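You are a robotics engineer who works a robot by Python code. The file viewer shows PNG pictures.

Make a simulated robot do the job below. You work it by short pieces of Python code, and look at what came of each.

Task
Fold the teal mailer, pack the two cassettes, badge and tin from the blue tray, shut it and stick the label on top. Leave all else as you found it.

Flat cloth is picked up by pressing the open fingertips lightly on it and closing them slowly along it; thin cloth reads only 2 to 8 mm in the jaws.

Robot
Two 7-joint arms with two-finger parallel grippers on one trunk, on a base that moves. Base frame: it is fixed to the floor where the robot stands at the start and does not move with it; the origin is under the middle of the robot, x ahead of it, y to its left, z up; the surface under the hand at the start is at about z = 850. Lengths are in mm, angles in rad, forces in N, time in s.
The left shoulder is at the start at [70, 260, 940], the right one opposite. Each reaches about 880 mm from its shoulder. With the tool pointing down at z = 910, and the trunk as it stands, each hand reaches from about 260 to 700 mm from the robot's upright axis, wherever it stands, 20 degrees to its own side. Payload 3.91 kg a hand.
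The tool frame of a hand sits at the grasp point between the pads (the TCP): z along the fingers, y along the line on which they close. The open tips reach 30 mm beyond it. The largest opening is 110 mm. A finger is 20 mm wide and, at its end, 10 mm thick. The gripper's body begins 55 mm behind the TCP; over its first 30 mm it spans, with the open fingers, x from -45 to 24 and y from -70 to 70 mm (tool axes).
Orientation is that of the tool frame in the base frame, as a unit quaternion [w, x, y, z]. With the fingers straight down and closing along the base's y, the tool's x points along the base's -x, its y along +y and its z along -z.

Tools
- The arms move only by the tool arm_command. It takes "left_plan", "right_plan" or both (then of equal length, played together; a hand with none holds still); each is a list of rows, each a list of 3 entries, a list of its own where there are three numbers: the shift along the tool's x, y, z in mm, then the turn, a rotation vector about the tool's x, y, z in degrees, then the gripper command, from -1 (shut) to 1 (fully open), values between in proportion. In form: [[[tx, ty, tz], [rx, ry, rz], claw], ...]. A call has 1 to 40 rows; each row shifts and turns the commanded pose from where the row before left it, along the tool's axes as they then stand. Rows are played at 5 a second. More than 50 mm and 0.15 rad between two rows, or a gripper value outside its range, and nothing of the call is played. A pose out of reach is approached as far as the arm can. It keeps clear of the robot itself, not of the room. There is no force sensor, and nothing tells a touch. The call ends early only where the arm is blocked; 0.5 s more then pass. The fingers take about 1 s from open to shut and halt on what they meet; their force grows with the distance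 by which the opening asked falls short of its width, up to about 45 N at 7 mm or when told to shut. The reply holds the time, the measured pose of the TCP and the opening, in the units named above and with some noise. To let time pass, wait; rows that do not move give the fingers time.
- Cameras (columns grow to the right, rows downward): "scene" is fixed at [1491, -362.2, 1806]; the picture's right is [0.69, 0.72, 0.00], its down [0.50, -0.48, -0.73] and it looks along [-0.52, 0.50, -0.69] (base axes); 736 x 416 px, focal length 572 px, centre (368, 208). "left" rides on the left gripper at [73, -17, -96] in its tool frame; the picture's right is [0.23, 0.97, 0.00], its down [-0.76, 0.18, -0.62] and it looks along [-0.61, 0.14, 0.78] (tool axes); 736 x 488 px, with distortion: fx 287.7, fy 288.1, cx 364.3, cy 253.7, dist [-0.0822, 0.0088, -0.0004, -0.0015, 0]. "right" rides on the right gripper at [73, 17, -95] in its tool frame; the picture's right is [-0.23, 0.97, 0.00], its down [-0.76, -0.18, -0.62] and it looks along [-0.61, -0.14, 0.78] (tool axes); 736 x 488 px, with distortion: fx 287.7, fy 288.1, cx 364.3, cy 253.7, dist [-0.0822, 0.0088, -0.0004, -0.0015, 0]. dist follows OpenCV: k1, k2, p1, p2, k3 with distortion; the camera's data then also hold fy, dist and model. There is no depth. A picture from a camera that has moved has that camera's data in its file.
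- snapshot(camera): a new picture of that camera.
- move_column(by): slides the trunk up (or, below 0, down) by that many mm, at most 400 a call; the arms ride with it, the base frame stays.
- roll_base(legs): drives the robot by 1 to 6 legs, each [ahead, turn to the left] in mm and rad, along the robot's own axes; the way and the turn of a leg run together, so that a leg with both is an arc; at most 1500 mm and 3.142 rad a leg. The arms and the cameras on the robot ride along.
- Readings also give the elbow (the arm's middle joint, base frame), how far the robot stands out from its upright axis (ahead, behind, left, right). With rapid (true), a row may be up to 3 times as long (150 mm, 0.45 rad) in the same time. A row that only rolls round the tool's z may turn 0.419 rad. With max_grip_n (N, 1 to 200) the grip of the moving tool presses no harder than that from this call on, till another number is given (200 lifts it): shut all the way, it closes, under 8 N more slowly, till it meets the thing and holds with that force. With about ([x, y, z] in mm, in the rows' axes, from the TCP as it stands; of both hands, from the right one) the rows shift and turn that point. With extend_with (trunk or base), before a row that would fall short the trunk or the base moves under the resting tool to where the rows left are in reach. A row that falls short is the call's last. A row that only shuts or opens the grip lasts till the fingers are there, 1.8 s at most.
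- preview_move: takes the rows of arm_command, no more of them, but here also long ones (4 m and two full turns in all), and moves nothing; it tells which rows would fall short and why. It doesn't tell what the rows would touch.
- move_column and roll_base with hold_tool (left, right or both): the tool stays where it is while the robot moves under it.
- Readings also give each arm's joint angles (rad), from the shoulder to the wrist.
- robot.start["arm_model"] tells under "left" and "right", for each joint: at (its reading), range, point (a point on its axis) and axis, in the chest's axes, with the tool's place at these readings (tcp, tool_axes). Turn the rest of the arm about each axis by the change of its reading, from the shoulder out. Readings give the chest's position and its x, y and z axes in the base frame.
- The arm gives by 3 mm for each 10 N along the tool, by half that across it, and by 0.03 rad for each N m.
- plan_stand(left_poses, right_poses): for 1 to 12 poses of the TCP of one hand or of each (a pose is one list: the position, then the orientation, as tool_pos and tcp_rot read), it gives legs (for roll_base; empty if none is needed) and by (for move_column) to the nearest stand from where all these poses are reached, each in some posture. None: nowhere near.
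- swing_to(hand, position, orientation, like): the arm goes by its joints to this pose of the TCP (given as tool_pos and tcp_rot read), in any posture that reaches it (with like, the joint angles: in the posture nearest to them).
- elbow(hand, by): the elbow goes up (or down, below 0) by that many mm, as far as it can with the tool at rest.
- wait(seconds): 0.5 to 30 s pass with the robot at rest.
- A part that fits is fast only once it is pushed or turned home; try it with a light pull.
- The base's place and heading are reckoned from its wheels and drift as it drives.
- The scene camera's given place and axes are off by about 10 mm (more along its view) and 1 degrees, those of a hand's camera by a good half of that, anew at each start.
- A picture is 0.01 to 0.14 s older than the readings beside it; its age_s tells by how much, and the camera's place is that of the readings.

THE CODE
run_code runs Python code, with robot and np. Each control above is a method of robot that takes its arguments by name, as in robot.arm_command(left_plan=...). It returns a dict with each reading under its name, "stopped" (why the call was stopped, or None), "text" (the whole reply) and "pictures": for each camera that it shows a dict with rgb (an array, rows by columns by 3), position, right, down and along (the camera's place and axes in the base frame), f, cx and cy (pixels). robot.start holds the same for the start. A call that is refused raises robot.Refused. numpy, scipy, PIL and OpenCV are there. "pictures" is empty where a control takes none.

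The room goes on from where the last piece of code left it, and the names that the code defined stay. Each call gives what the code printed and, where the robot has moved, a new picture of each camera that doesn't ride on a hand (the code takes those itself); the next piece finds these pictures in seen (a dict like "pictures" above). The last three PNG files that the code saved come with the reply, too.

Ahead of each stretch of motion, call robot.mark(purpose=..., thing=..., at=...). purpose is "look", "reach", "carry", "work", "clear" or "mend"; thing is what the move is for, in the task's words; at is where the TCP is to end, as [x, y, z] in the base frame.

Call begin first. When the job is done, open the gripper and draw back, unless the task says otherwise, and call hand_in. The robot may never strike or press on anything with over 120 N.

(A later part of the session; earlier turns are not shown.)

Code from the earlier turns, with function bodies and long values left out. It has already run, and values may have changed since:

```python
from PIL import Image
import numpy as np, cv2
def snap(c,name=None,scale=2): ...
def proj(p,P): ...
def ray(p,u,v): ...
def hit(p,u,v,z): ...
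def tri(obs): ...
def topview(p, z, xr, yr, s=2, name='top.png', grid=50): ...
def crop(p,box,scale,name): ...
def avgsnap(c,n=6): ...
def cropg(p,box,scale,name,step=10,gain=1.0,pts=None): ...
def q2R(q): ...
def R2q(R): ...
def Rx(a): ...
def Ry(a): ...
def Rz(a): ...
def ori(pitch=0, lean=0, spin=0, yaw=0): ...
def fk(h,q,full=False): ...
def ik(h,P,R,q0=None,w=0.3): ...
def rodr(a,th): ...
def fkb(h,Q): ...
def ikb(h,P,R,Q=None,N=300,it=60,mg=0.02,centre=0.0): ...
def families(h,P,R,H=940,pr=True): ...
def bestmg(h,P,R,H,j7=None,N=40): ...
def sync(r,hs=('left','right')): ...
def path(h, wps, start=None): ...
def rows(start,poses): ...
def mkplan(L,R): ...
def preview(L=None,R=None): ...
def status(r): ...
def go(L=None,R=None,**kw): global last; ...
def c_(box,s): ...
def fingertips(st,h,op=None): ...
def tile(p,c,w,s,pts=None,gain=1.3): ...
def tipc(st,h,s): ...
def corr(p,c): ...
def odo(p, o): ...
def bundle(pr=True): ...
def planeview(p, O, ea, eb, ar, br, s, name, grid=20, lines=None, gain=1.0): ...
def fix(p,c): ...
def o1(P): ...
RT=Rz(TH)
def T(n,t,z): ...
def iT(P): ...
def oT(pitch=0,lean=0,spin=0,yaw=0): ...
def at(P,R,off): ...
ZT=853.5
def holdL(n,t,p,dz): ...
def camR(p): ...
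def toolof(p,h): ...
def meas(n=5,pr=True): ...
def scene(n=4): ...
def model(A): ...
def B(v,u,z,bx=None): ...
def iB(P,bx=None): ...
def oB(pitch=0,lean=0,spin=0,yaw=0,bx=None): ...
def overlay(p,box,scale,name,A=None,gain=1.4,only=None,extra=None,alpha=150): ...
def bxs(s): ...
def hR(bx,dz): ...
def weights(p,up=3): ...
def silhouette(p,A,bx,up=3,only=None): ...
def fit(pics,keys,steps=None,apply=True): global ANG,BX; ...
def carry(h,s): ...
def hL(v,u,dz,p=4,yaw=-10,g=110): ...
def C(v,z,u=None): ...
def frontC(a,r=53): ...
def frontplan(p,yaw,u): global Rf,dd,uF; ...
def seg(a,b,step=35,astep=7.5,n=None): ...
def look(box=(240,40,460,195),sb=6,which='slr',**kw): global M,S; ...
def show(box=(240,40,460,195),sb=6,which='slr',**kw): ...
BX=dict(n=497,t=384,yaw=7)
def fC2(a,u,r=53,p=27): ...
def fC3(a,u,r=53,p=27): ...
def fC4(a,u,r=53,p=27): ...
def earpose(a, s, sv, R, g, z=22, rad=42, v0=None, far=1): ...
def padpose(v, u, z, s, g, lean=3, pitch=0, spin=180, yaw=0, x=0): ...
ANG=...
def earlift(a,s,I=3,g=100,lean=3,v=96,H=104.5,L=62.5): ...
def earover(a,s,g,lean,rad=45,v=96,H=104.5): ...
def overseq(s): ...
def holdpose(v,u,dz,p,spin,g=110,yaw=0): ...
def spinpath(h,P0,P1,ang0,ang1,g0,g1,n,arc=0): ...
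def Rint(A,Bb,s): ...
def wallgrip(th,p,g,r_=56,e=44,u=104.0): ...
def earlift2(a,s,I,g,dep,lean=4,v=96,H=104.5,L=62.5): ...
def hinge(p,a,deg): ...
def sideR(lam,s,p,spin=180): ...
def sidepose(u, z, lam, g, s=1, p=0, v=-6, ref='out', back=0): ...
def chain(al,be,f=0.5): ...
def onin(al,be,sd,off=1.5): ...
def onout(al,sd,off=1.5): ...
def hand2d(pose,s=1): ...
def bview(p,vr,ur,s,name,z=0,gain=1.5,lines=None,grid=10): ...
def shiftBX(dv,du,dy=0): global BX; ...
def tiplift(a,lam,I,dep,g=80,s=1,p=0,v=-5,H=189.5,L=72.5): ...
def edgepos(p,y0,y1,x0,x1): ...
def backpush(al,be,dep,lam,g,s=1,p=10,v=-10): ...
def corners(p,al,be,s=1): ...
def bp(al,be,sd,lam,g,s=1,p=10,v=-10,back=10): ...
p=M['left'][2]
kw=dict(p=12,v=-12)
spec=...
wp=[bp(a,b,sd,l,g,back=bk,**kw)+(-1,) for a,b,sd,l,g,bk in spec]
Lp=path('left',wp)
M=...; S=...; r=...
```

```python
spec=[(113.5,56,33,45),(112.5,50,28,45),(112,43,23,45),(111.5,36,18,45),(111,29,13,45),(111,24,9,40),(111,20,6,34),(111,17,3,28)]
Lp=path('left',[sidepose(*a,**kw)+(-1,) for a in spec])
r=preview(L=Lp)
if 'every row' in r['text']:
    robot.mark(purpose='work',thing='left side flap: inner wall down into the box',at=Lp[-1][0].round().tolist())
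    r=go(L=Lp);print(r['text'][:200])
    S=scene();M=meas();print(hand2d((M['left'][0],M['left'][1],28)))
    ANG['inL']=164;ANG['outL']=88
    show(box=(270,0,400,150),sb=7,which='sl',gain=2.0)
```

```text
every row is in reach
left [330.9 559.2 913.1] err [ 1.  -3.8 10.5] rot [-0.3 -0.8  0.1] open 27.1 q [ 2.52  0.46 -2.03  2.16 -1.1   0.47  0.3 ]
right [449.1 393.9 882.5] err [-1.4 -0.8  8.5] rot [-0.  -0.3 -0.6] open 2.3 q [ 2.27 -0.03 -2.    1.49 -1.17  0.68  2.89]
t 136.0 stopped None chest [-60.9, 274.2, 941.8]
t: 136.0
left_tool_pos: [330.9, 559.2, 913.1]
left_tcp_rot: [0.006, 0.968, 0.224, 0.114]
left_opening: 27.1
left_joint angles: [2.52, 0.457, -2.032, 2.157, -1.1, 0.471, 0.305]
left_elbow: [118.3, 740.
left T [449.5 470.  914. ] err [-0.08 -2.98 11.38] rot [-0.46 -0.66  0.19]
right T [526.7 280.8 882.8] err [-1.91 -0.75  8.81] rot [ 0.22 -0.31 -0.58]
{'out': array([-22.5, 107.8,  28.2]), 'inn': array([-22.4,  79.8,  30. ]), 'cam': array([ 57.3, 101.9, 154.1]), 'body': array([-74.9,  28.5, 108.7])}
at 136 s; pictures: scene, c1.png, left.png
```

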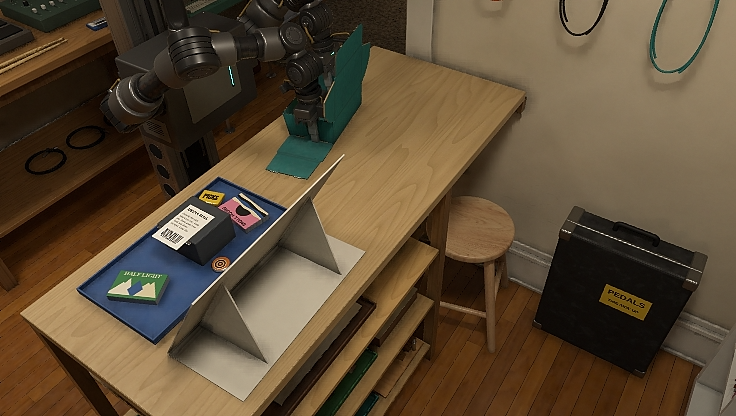

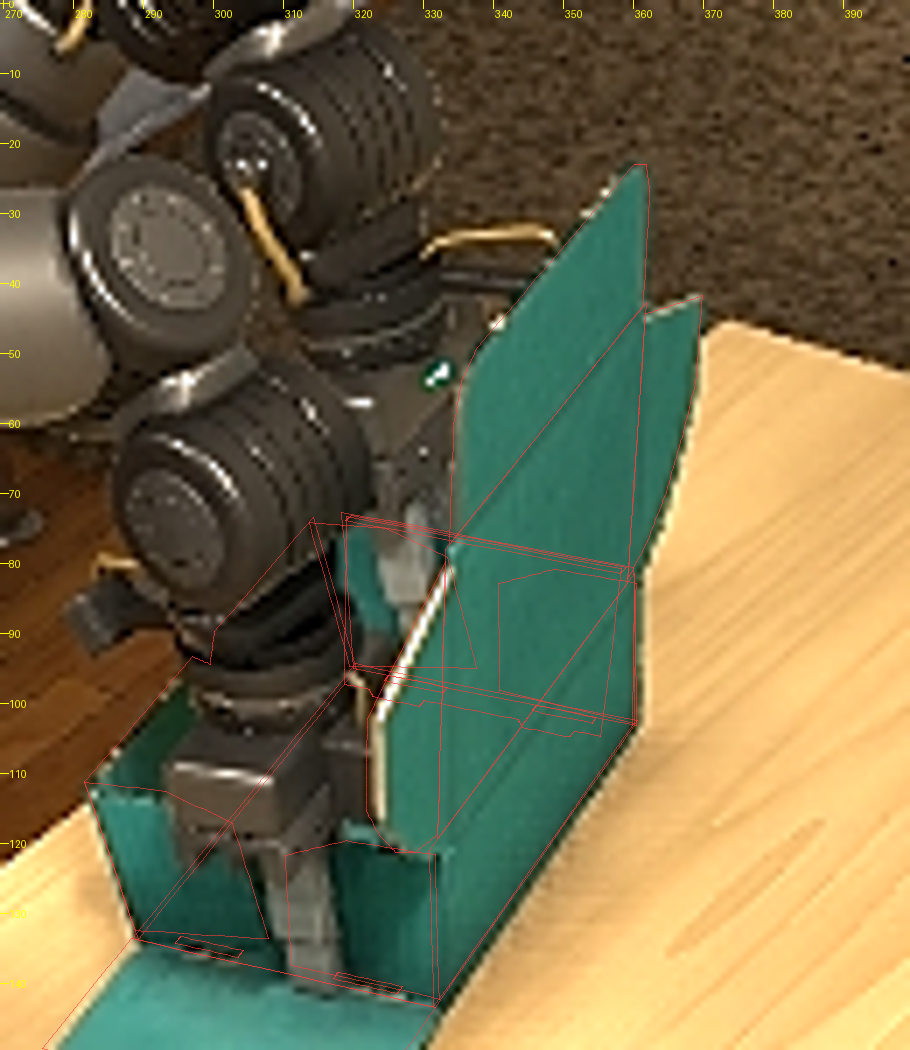

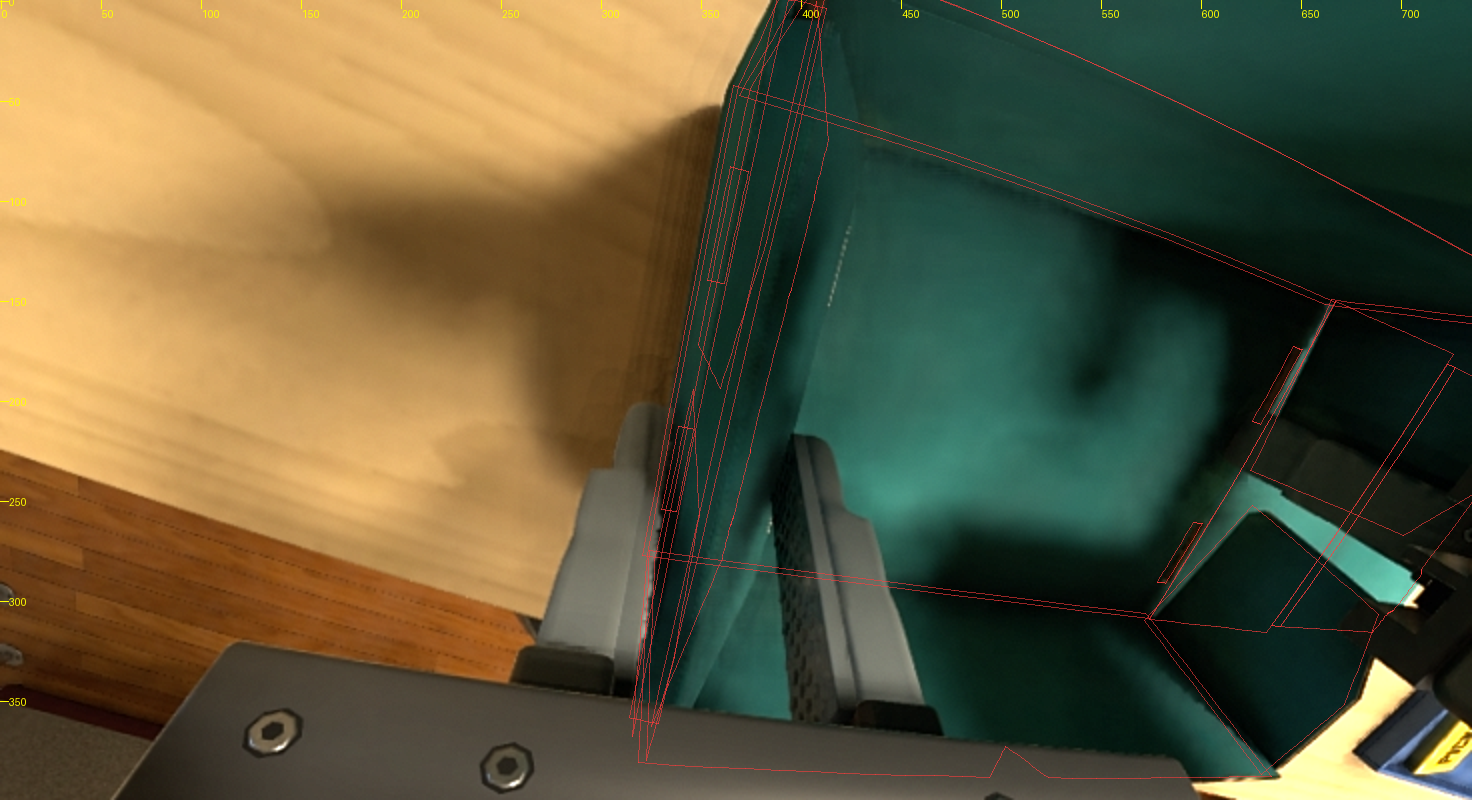

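```python
p=M['left'][2]
cropg(p,(290,0,490,370),4,'left.png',20,2.6)
for px in [(425,113),(415,152),(429,75),(398,212),(385,262)]:
    print(px,[iB(hit(p,*px,ZT+z)).round(1).tolist() for z in (0,3,6,10)])
print(r['text'])
Mjam=M
```

```text
(425, 113) [[42.7, 68.9, 0.0], [42.5, 69.9, 3.0], [42.3, 70.8, 6.0], [42.1, 72.1, 10.0]]
(415, 152) [[22.0, 68.4, 0.0], [22.2, 69.4, 3.0], [22.4, 70.3, 6.0], [22.7, 71.6, 10.0]]
(429, 75) [[60.6, 72.3, 0.0], [60.1, 73.2, 3.0], [59.6, 74.0, 6.0], [58.9, 75.2, 10.0]]
(398, 212) [[-13.9, 68.5, 0.0], [-13.1, 69.4, 3.0], [-12.2, 70.3, 6.0], [-11.0, 71.6, 10.0]]
(385, 262) [[-48.8, 67.6, 0.0], [-47.3, 68.5, 3.0], [-45.7, 69.5, 6.0], [-43.7, 70.8, 10.0]]
t: 136.0
left_tool_pos: [330.9, 559.2, 913.1]
left_tcp_rot: [0.006, 0.968, 0.224, 0.114]
left_opening: 27.1
left_joint angles: [2.52, 0.457, -2.032, 2.157, -1.1, 0.471, 0.305]
left_elbow: [118.3, 740.2, 1217.9]
right_tool_pos: [449.1, 393.9, 882.5]
right_tcp_rot: [0.028, -0.221, 0.975, 0.005]
right_opening: 2.3
right_joint angles: [2.269, -0.03, -1.997, 1.487, -1.168, 0.677, 2.892]
right_elbow: [350.4, 152.2, 1174.3]
left joints allow a turn about the tool's z of: [3.316, -2.618]
trunk travel left (down, up): [-450.0, 490.0]
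robot x, y, heading: [-63.1, 278.1, 0.25]
stands out: [565.0, 284.0, 475.0, 325.0]
chest position: [-60.9, 274.2, 941.8]
chest axes: [[0.9697, 0.2445, 0.0031], [-0.2445, 0.9697, 0.001], [-0.0027, -0.0017, 1.0]]
at 136 s; pictures: left.png
```

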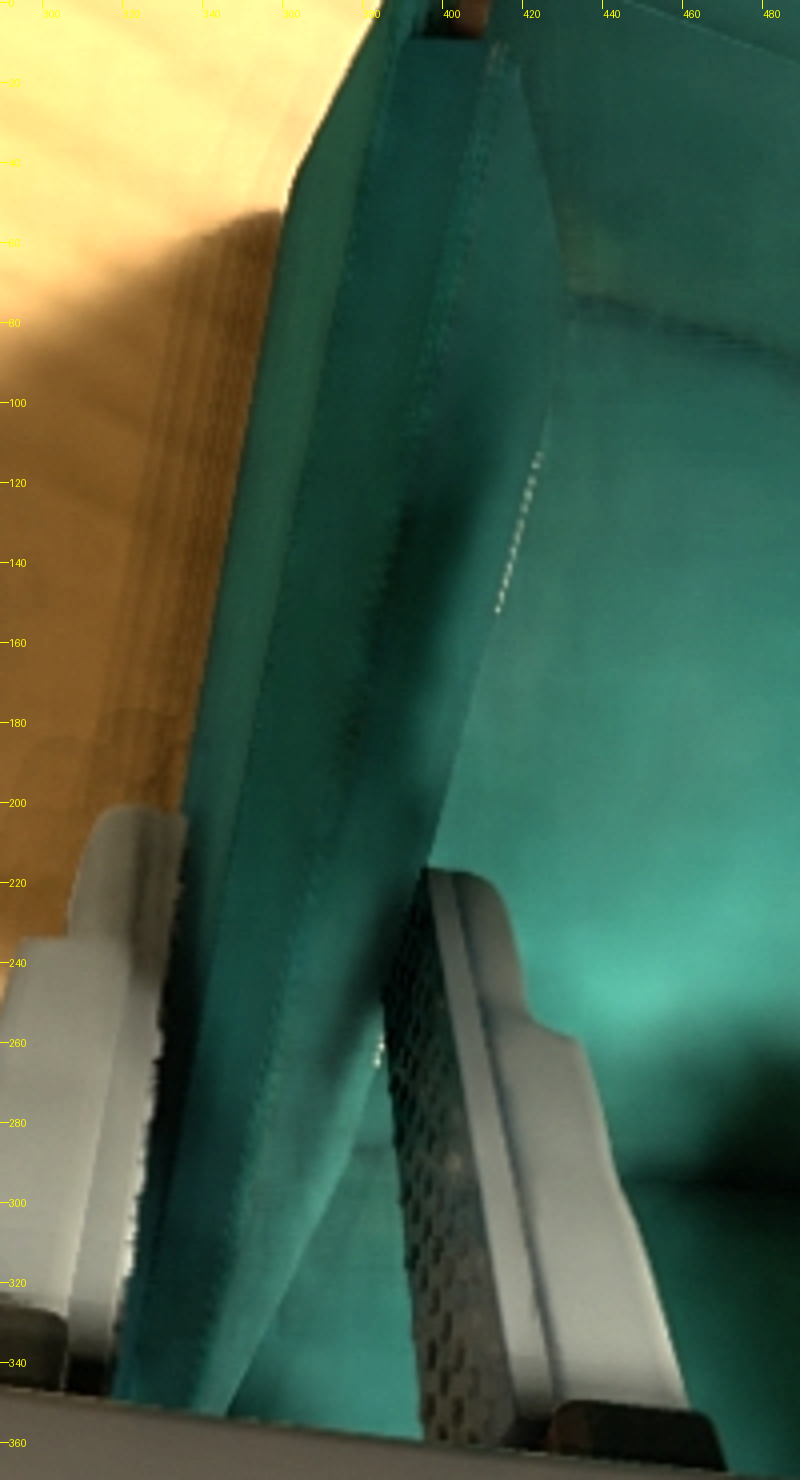

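```python
Lp=path('left',[sidepose(110.5,29,3,28,**kw)+(-2,)])
robot.mark(purpose='mend',thing='left inner wall: take the load off',at=Lp[-1][0].round().tolist())
r=go(L=Lp)
S=scene();M=meas();print(hand2d((M['left'][0],M['left'][1],28)))
A=np.hstack([np.clip(Q['left'][2]['rgb'][0:370,300:470].astype(float)*2.6,0,255) for Q in (Mjam,M)]).astype('uint8')
Image.fromarray(A).resize((A.shape[1]*4,A.shape[0]*4),Image.BICUBIC).save('left.png')
show(box=(270,0,400,150),sb=7,which='s',gain=2.0)
```

```text
left [332.4 560.1 915. ] err [ 2.3 -2.5  0.4] rot [-0.2 -0.1 -0.1] open 29.6 q [ 2.52  0.45 -2.03  2.14 -1.11  0.49  0.3 ]
right [449.  394.8 883.5] err [-1.5  0.1  9.5] rot [ 0.6 -0.  -0.5] open 2.3 q [ 2.27 -0.02 -1.99  1.49 -1.16  0.68  2.9 ]
t 137.0 stopped None chest [-59.2, 276.8, 941.4]
left T [450.9 469.4 914.5] err [ 1.24 -3.1  -0.12] rot [-0.09  0.01 -0.05]
right T [527.  282.  884.5] err [-1.6   0.41 10.56] rot [ 0.72 -0.2  -0.54]
{'out': array([-21.5, 107.2,  28.9]), 'inn': array([-21.5,  79.2,  30.4]), 'cam': array([ 59.5,  99.8, 153.9]), 'body': array([-73.4,  27.4, 109.2])}
at 137 s; pictures: scene, left.png, c1.png
```

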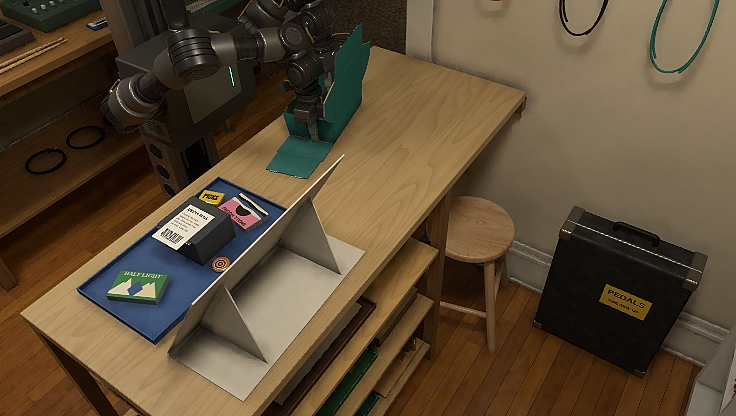

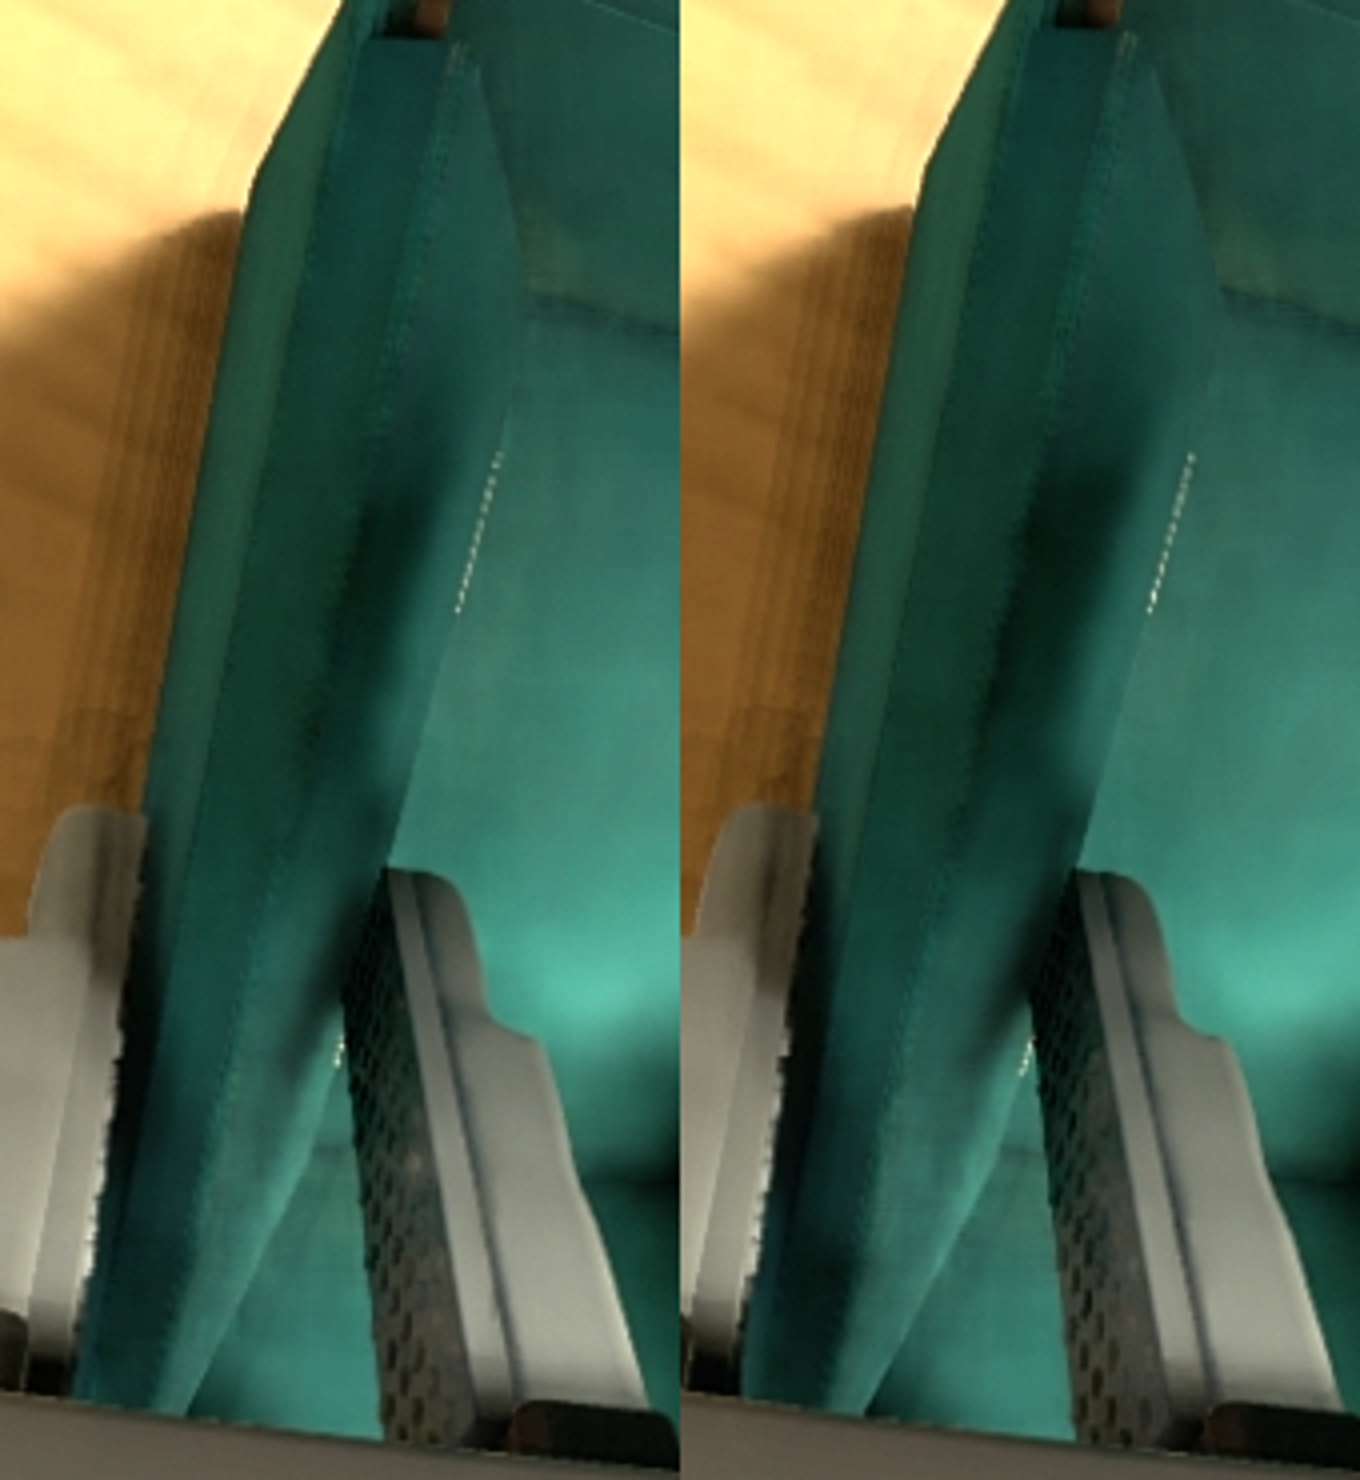

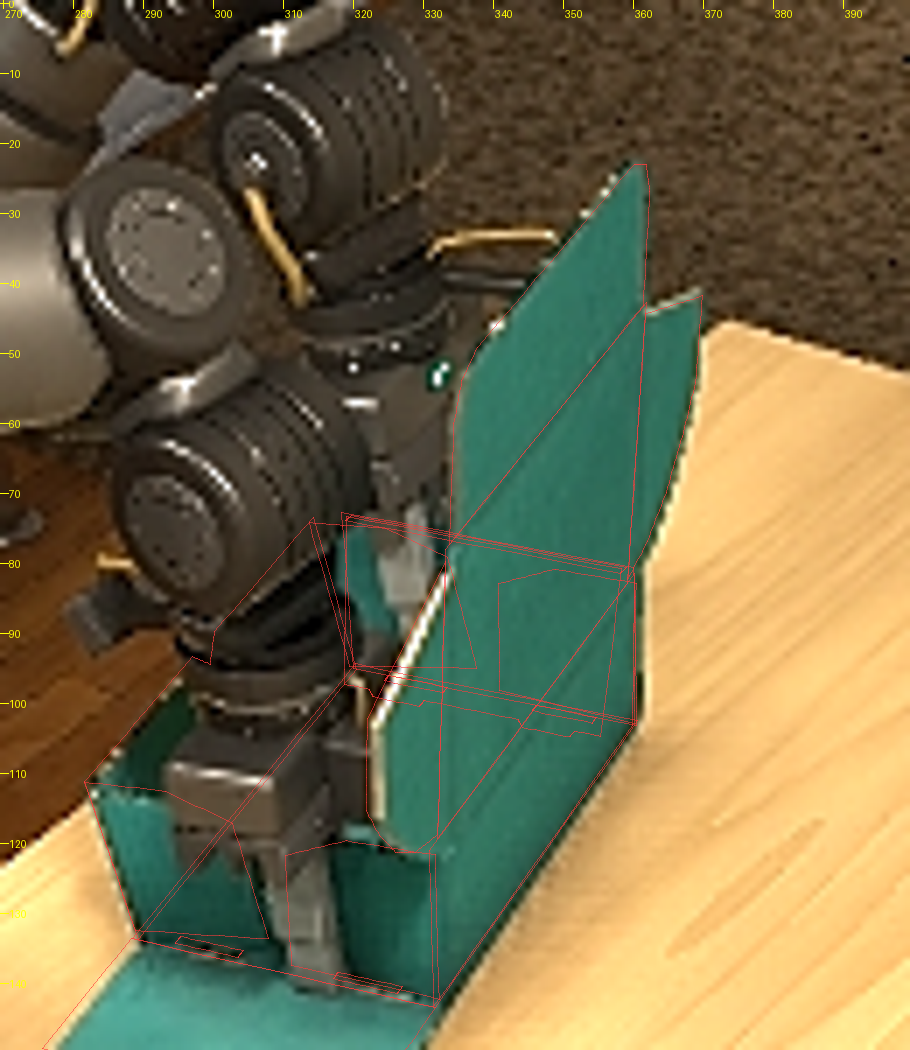

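```python
p=M['left'][2]
def hitv(p,px,v):
    a=iB(hit(p,*px,ZT));c=iB(p['position']);t=(v-c[0])/(a[0]-c[0]);return c+t*(a-c)
cropg(p,(365,0,445,90),12,'left.png',10,3.2)
print('cam',iB(p['position']).round(1))
for al,be,f in [(88,159,.5),(88,159,.43),(88,159,.36)]:
    p0,p1,p2,da,dc=chain(al,be,f);ds=(p2-p1)/6.5;n=lambda d:1.5*np.array([d[1],-d[0]])
    pts=[p1+n(da),p1+n(ds),p2+n(ds),p2+n(dc),p2+72.5*dc+n(dc)]
    print(f,round(np.degrees(np.arctan2(ds[1],-ds[0]))),proj(p,np.array([B(v,*q) for q,v in zip(pts,(60.5,60.5,60.5,60.5,58))])).round(1).tolist())
cropg(S,(305,62,345,102),22,'c1.png',10,2.2)
```

```text
cam [ 35.3 117.8 163.2]
0.5 13 [[374.2, 9.1], [379.5, 8.7], [404.8, 14.7], [410.4, 17.7], [429.7, 79.0]]
0.43 24 [[374.2, 9.1], [378.4, 8.5], [403.3, 12.6], [410.1, 15.9], [429.8, 78.6]]
0.36 35 [[374.2, 9.1], [377.3, 8.3], [400.8, 10.4], [408.8, 13.9], [429.3, 78.1]]
at 137 s; pictures: left.png, c1.png
```

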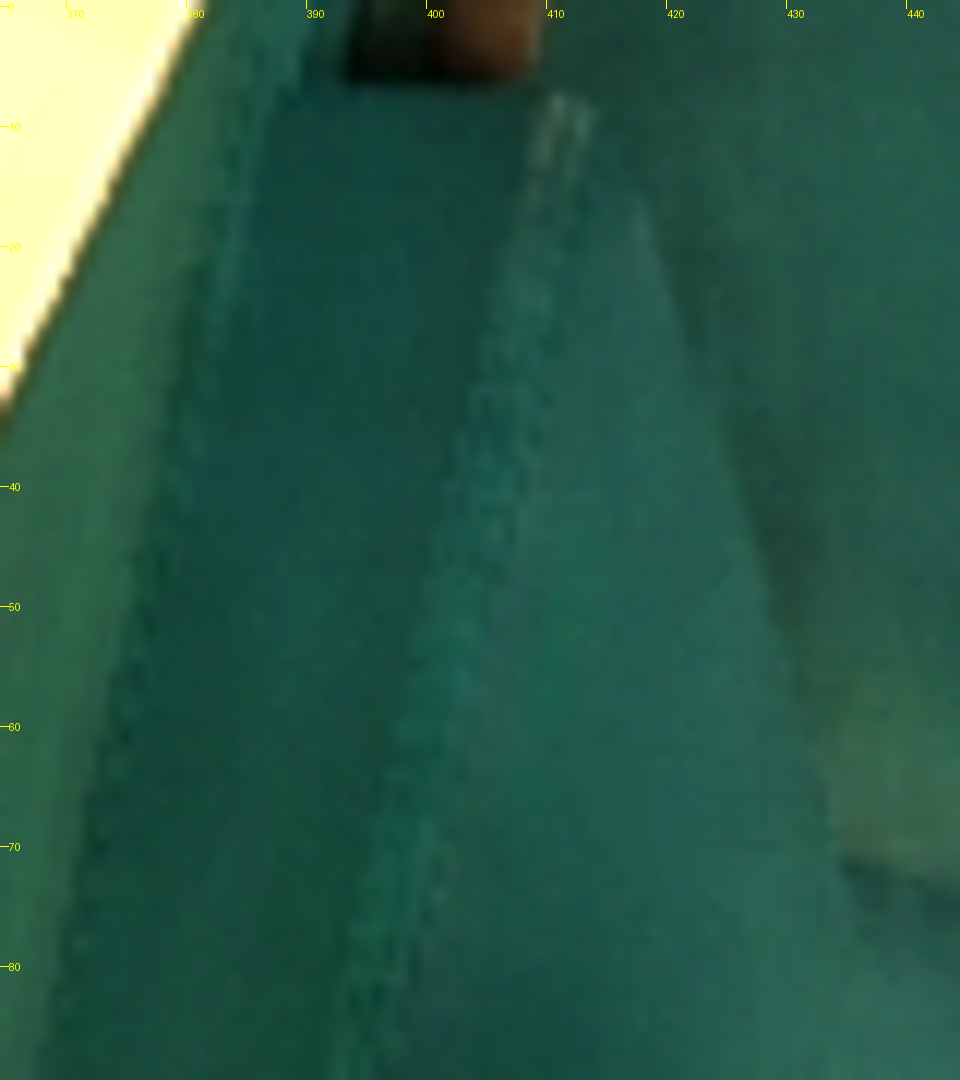

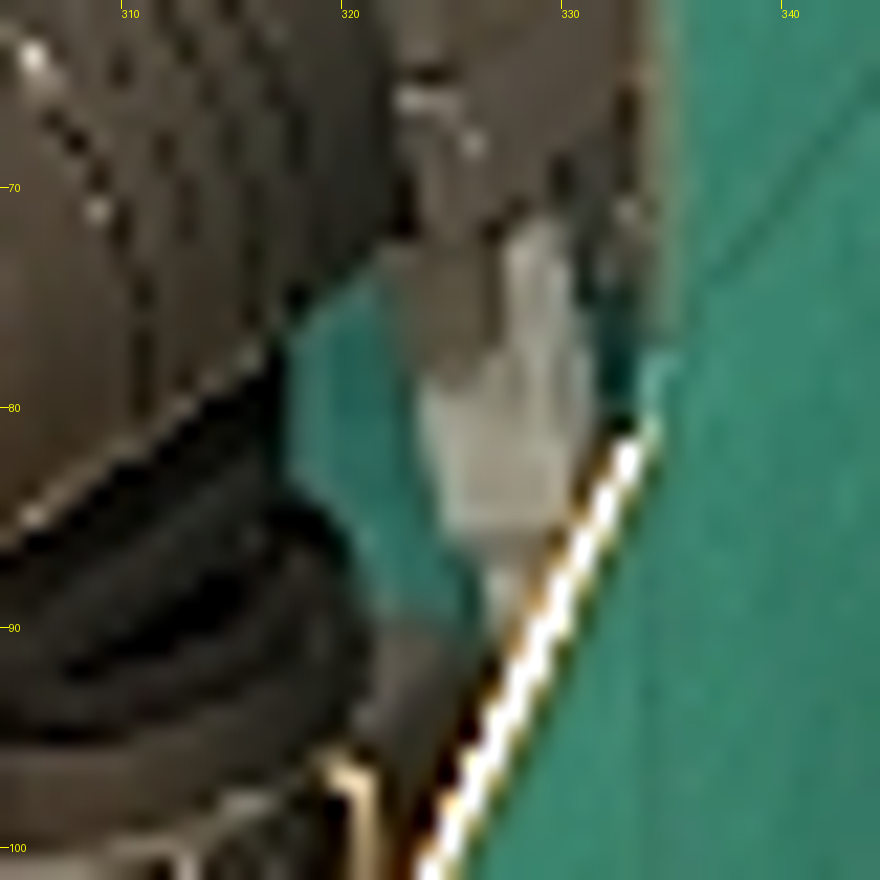

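```python
def palmpose(v,z,uo,p,lam,g,s=1,x=-18):
    # palm point (tool x, z=-55) at (v,z); outer pad's leading corner at |u|=uo
    R=sideR(lam,s,p);y=np.sign(((RT@Rz(BX['yaw'])).T@R)[1,1])*s
    P=B(v,0,z)-R@np.array([x,0,-55]);c=iB(P+R@np.array([-10,y*g/2,30]))
    return (P+B(0,s*uo-c[1],0)-B(0,0,0),R,g)
wpA=[sidepose(111,31,3,40,**kw)+(-2,),palmpose(-70,97,111,26,3,40)+(20,),palmpose(-88,78,111,39,3,40)+(15,)]
wpB=[palmpose(-83,71.5,111,39,3,40)+(-2,),palmpose(-74,72,111,39,3,40)+(-2,)]
Lp=path('left',wpA+wpB)
for q in Lp:
    h=hand2d(q);w=q[1].T@(B(-82.3,100,70.8)-q[0]);print(h['out'],h['inn'],'front edge in tool',w.round(1))
r=preview(L=Lp)
```

```text
[-22.  110.8  30. ] [-22.   76.8  31.8] front edge in tool [-60.6  -4.1 -21.8]
[-22. 111.  31.] [-22.   71.1  33.1] front edge in tool [-60.8  -6.9 -20.9]
[-23.8 111.   26.8] [-23.8  71.   28.9] front edge in tool [-51.2  -6.7 -30. ]
[-25.5 111.   23.2] [-25.5  71.1  25.3] front edge in tool [-40.4  -6.5 -37.1]
[-26.9 111.   19.4] [-26.9  71.   21.5] front edge in tool [-29.5  -6.3 -42.6]
[-28.3 111.   16. ] [-28.3  71.1  18.1] front edge in tool [-17.9  -6.1 -46.1]
[-25.8 111.   12.8] [-25.8  71.1  14.9] front edge in tool [-17.8  -6.  -50.2]
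[-23.3 111.    9.5] [-23.3  71.1  11.6] front edge in tool [-17.7  -5.8 -54.3]
[-18.8 111.    9.8] [-18.8  71.1  11.9] front edge in tool [-21.4  -5.8 -56.9]
[-14.3 111.   10. ] [-14.3  71.1  12.1] front edge in tool [-25.   -5.8 -59.5]
every row is in reach
at 137 s; pictures: scene
```

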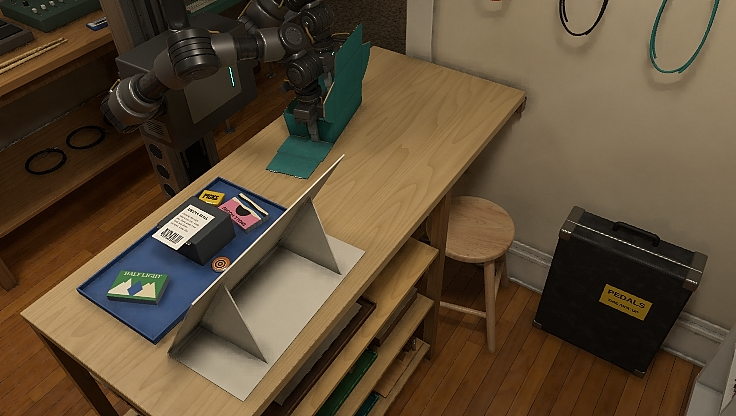

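```python
wpA=[sidepose(111,31,3,45,**kw)+(-2,),palmpose(-70,97,111.5,26,3,45)+(20,),palmpose(-88,78,111.5,39,3,45)+(15,)]
Lp=path('left',wpA)
robot.mark(purpose='mend',thing='front wall: palm behind its top edge',at=Lp[-1][0].round().tolist())
r=go(L=Lp)
S=scene();M=meas();print(hand2d((M['left'][0],M['left'][1],45)))
ANG['inL']=150;ANG['outL']=88
show(box=(270,20,400,150),sb=7,gain=2.0)
Mpre=M
```

```text
left [315.4 546.9 900. ] err [ 0.9  0.2 -0.1] rot [ 0.2 -0.1  0.1] open 45.5 q [ 2.82  0.1  -2.34  2.51 -0.78 -0.08  0.74]
right [448.8 395.2 883.5] err [-1.7  0.5  9.5] rot [ 0.1 -0.3 -0.5] open 2.3 q [ 2.27 -0.03 -1.99  1.49 -1.17  0.68  2.9 ]
t 139.0 stopped None chest [-58.9, 276.0, 941.6]
left T [434.2 461.1 900.3] err [3.33 0.54 0.14] rot [ 0.22 -0.22  0.14]
right T [527.  281.3 883.8] err [-1.67 -0.23  9.8 ] rot [ 0.15 -0.24 -0.59]
{'out': array([-24.8, 111.4,  16.1]), 'inn': array([-24.7,  66.5,  18.4]), 'cam': array([ -9.9,  96.3, 164.8]), 'body': array([-105.5,   21. ,   64.3])}
at 139 s; pictures: scene, c1.png, left.png, right.png
```

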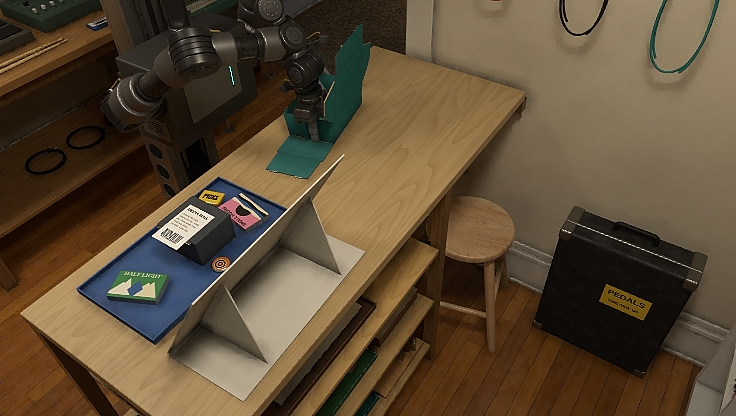

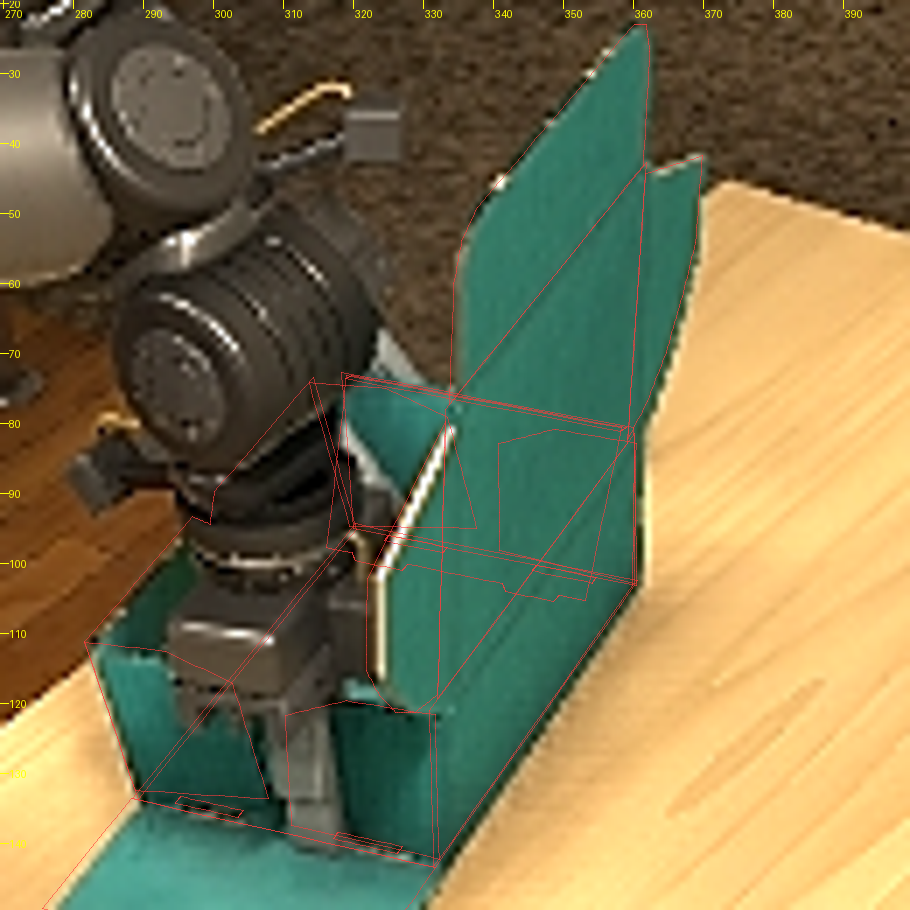

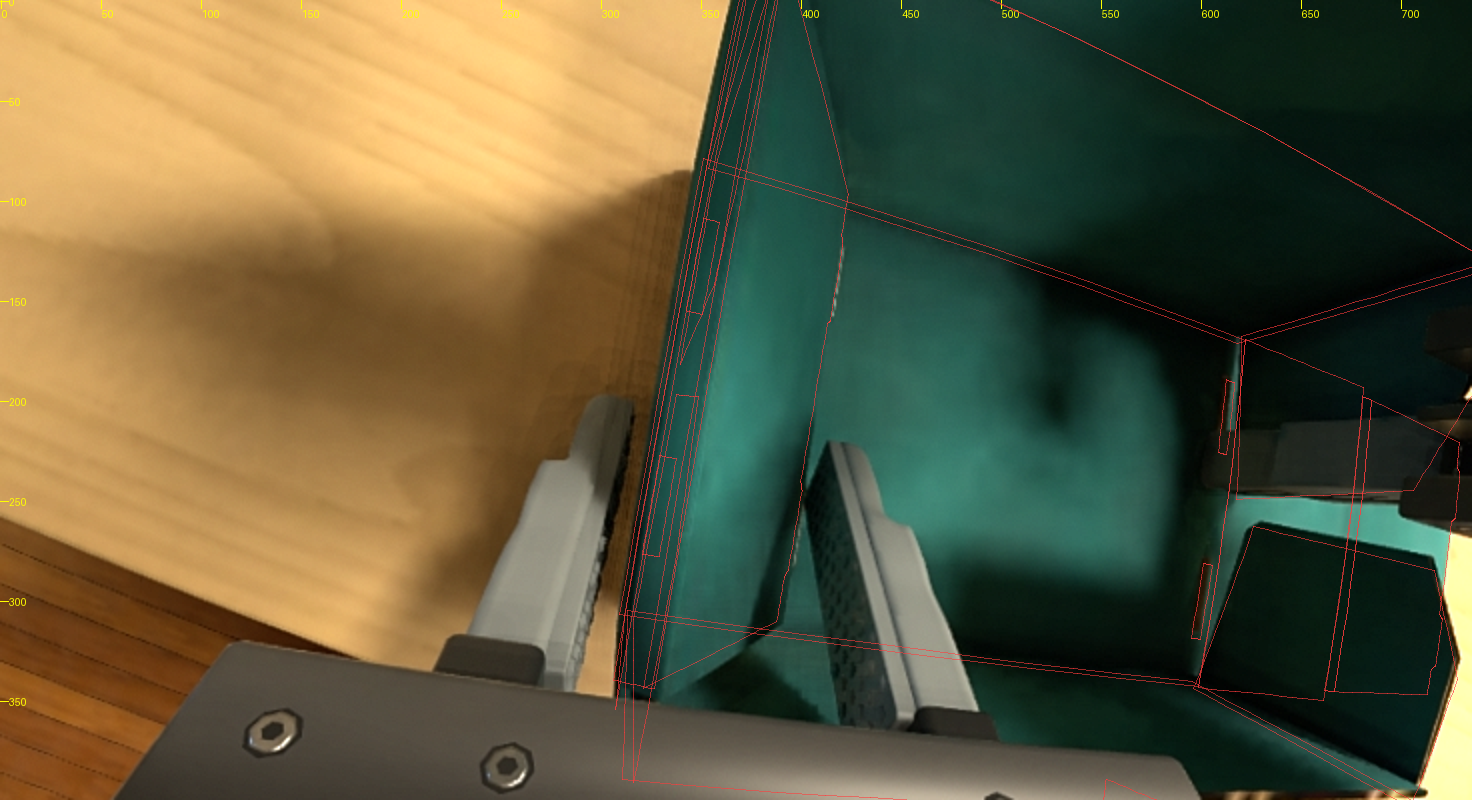

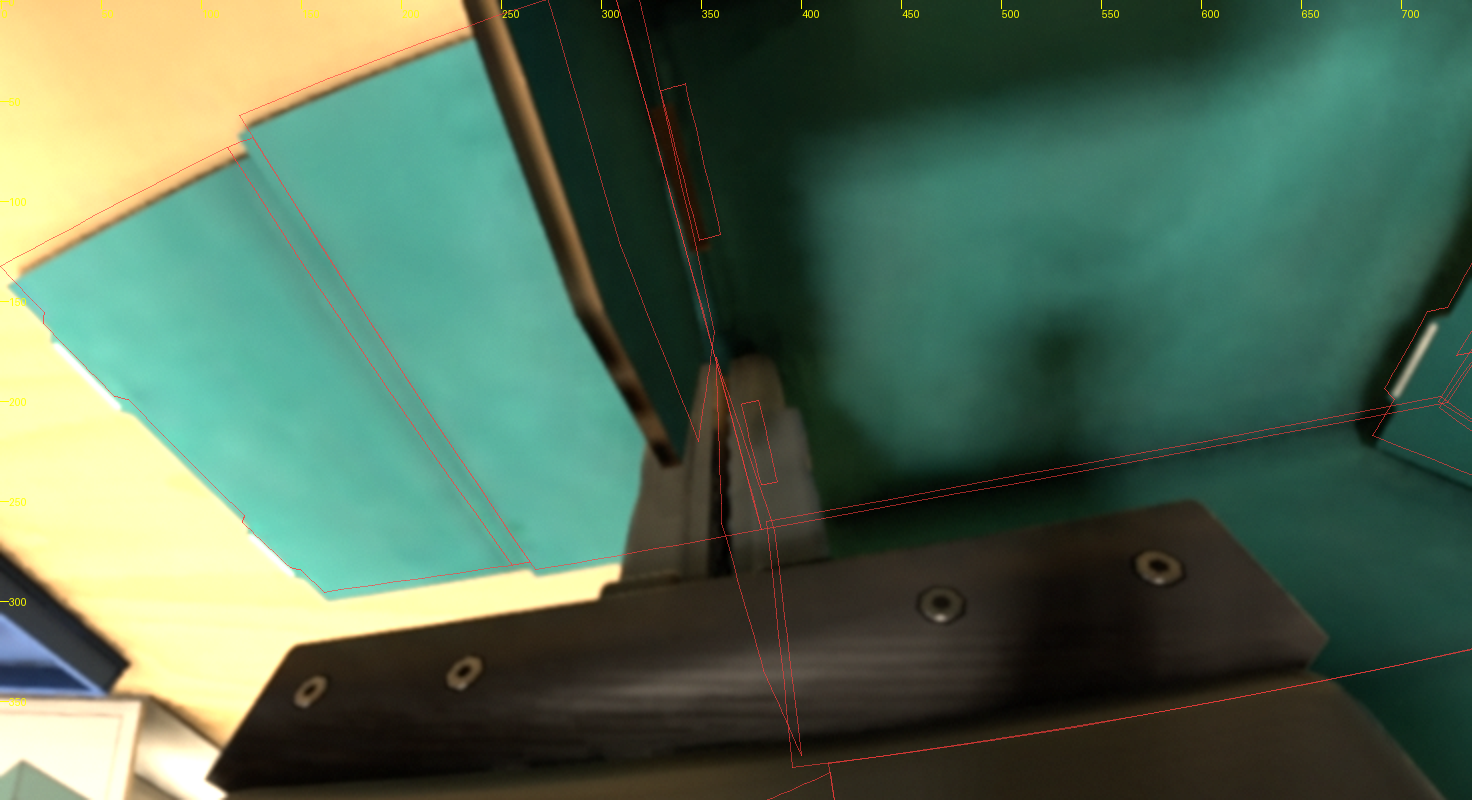

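```python
wpB=[palmpose(-84,72.5,111.5,39,3,45)+(-2,),palmpose(-74,72.5,111.5,39,3,45)+(-2,)]
Lp=path('left',wpB)
robot.mark(purpose='work',thing='front wall: push it upright',at=Lp[-1][0].round().tolist())
r=go(L=Lp)
S=scene();M=meas();print(hand2d((M['left'][0],M['left'][1],45)))
ANG['front']=87
show(box=(270,20,400,150),sb=7,gain=2.0)
```

```text
left [328.5 551.  896.2] err [ 1.4 -1.7  1.6] rot [ 0.  -0.  -0.1] open 45.3 q [ 2.73  0.17 -2.26  2.48 -0.9  -0.08  0.72]
right [448.8 395.2 883.5] err [-1.7  0.5  9.5] rot [ 0.2 -0.2 -0.5] open 2.3 q [ 2.27 -0.03 -2.    1.49 -1.17  0.68  2.89]
t 140.2 stopped None chest [-59.9, 276.4, 939.9]
left T [444.4 464.3 896.8] err [-0.19  0.73  2.21] rot [-0.05 -0.05  0.  ]
right T [527.1 281.3 883.8] err [-1.55 -0.21  9.8 ] rot [ 0.18 -0.24 -0.67]
{'out': array([-14.3, 112.2,  12.6]), 'inn': array([-14.3,  67.3,  15. ]), 'cam': array([  1.1,  97.6, 161.3]), 'body': array([-95. ,  22.2,  61.4])}
at 140 s; pictures: scene, c1.png, left.png, right.png
```

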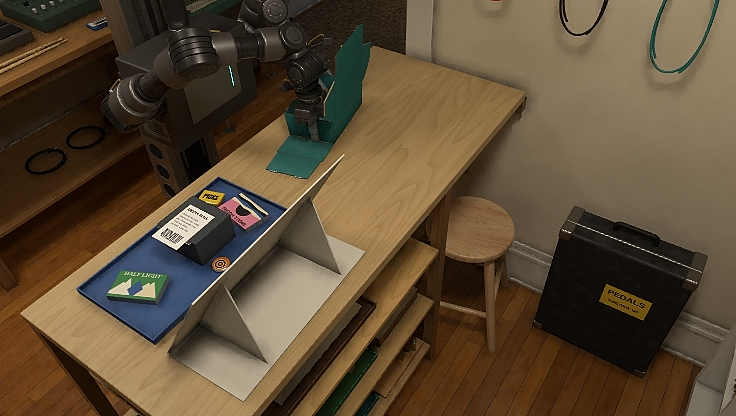

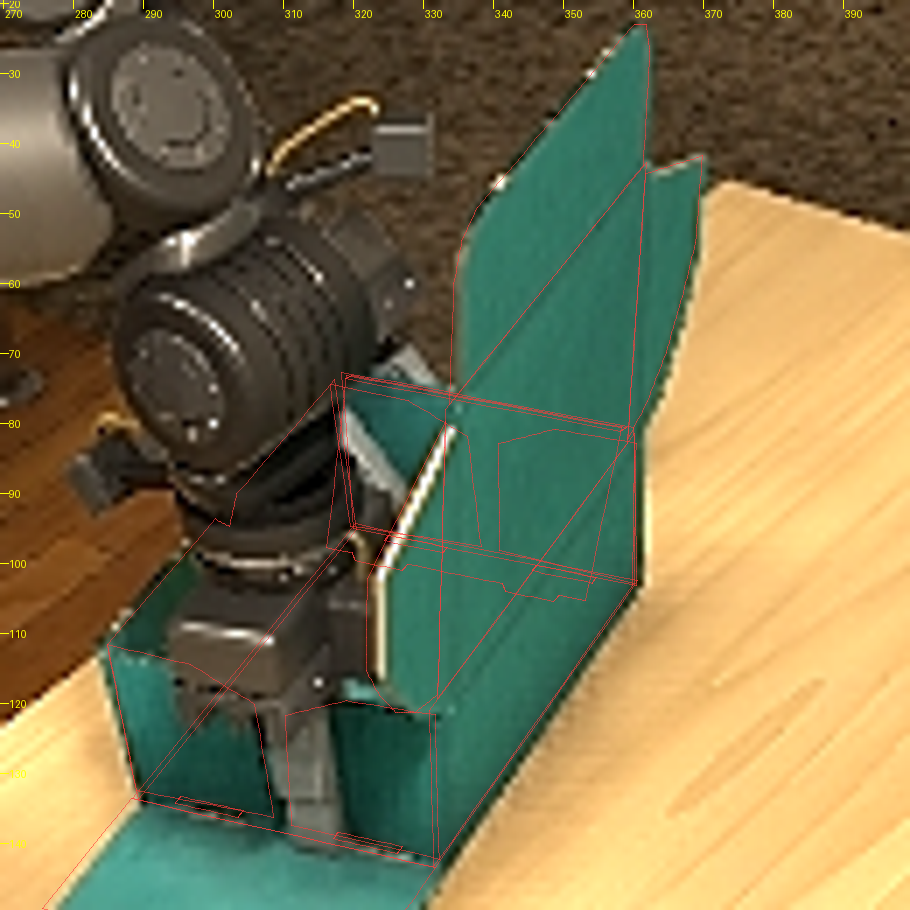

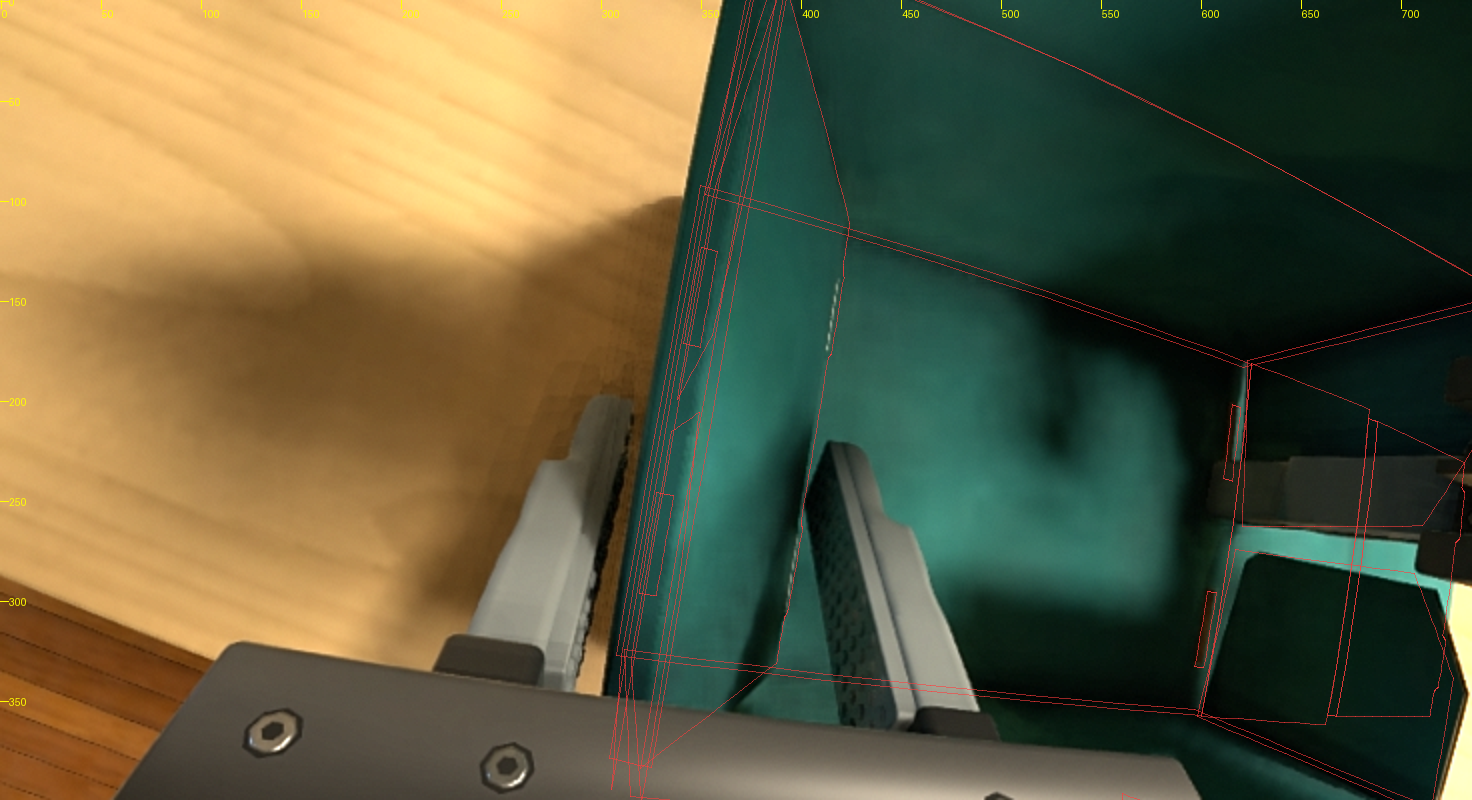

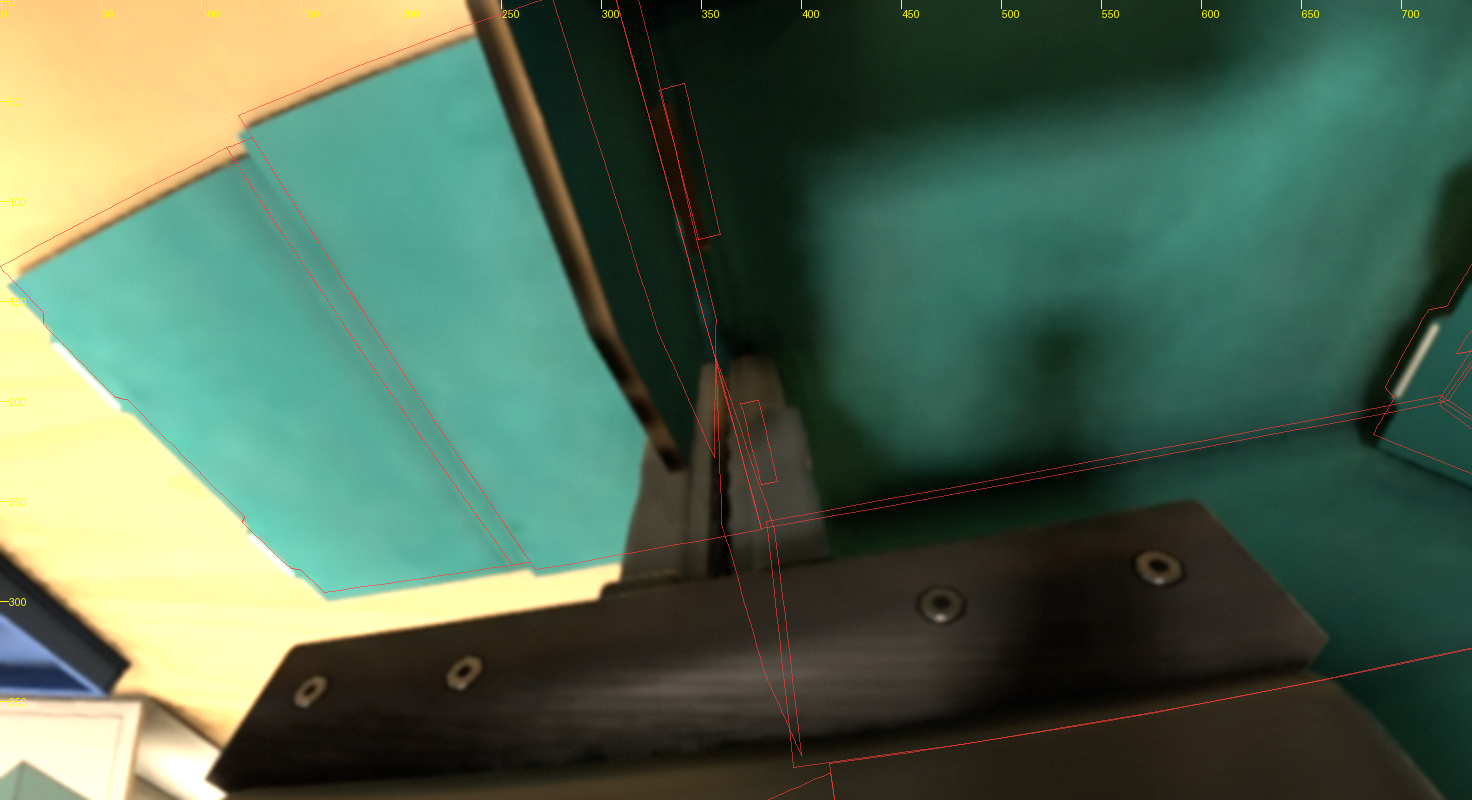

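```python
Lp=path('left',[palmpose(-67.5,72.5,111,39,3,45)+(-2,)])
r=go(L=Lp)
S=scene();M=meas();print(hand2d((M['left'][0],M['left'][1],45)))
ANG['front']=88
show(box=(270,60,370,150),sb=10,gain=2.0,which='sl')
```

```text
left [333.  553.6 896. ] err [-0.2 -1.5  1.4] rot [-0.1 -0.1 -0.3] open 45.3 q [ 2.67  0.21 -2.2   2.47 -0.99 -0.07  0.7 ]
right [448.9 395.3 883.5] err [-1.6  0.6  9.5] rot [ 0.2 -0.2 -0.7] open 2.3 q [ 2.27 -0.03 -2.    1.49 -1.17  0.68  2.9 ]
t 141.0 stopped None chest [-60.1, 276.4, 939.6]
left T [452.7 465.5 897.1] err [1.74 1.03 2.52] rot [-0.07 -0.09  0.01]
right T [527.8 280.4 883.6] err [-0.8  -1.11  9.58] rot [ 0.08 -0.29 -0.71]
{'out': array([ -5.8, 111.6,  12.9]), 'inn': array([-5.8, 66.7, 15.3]), 'cam': array([  9.5,  97.1, 161.6]), 'body': array([-86.6,  21.6,  61.7])}
at 141 s; pictures: scene, c1.png, left.png
```

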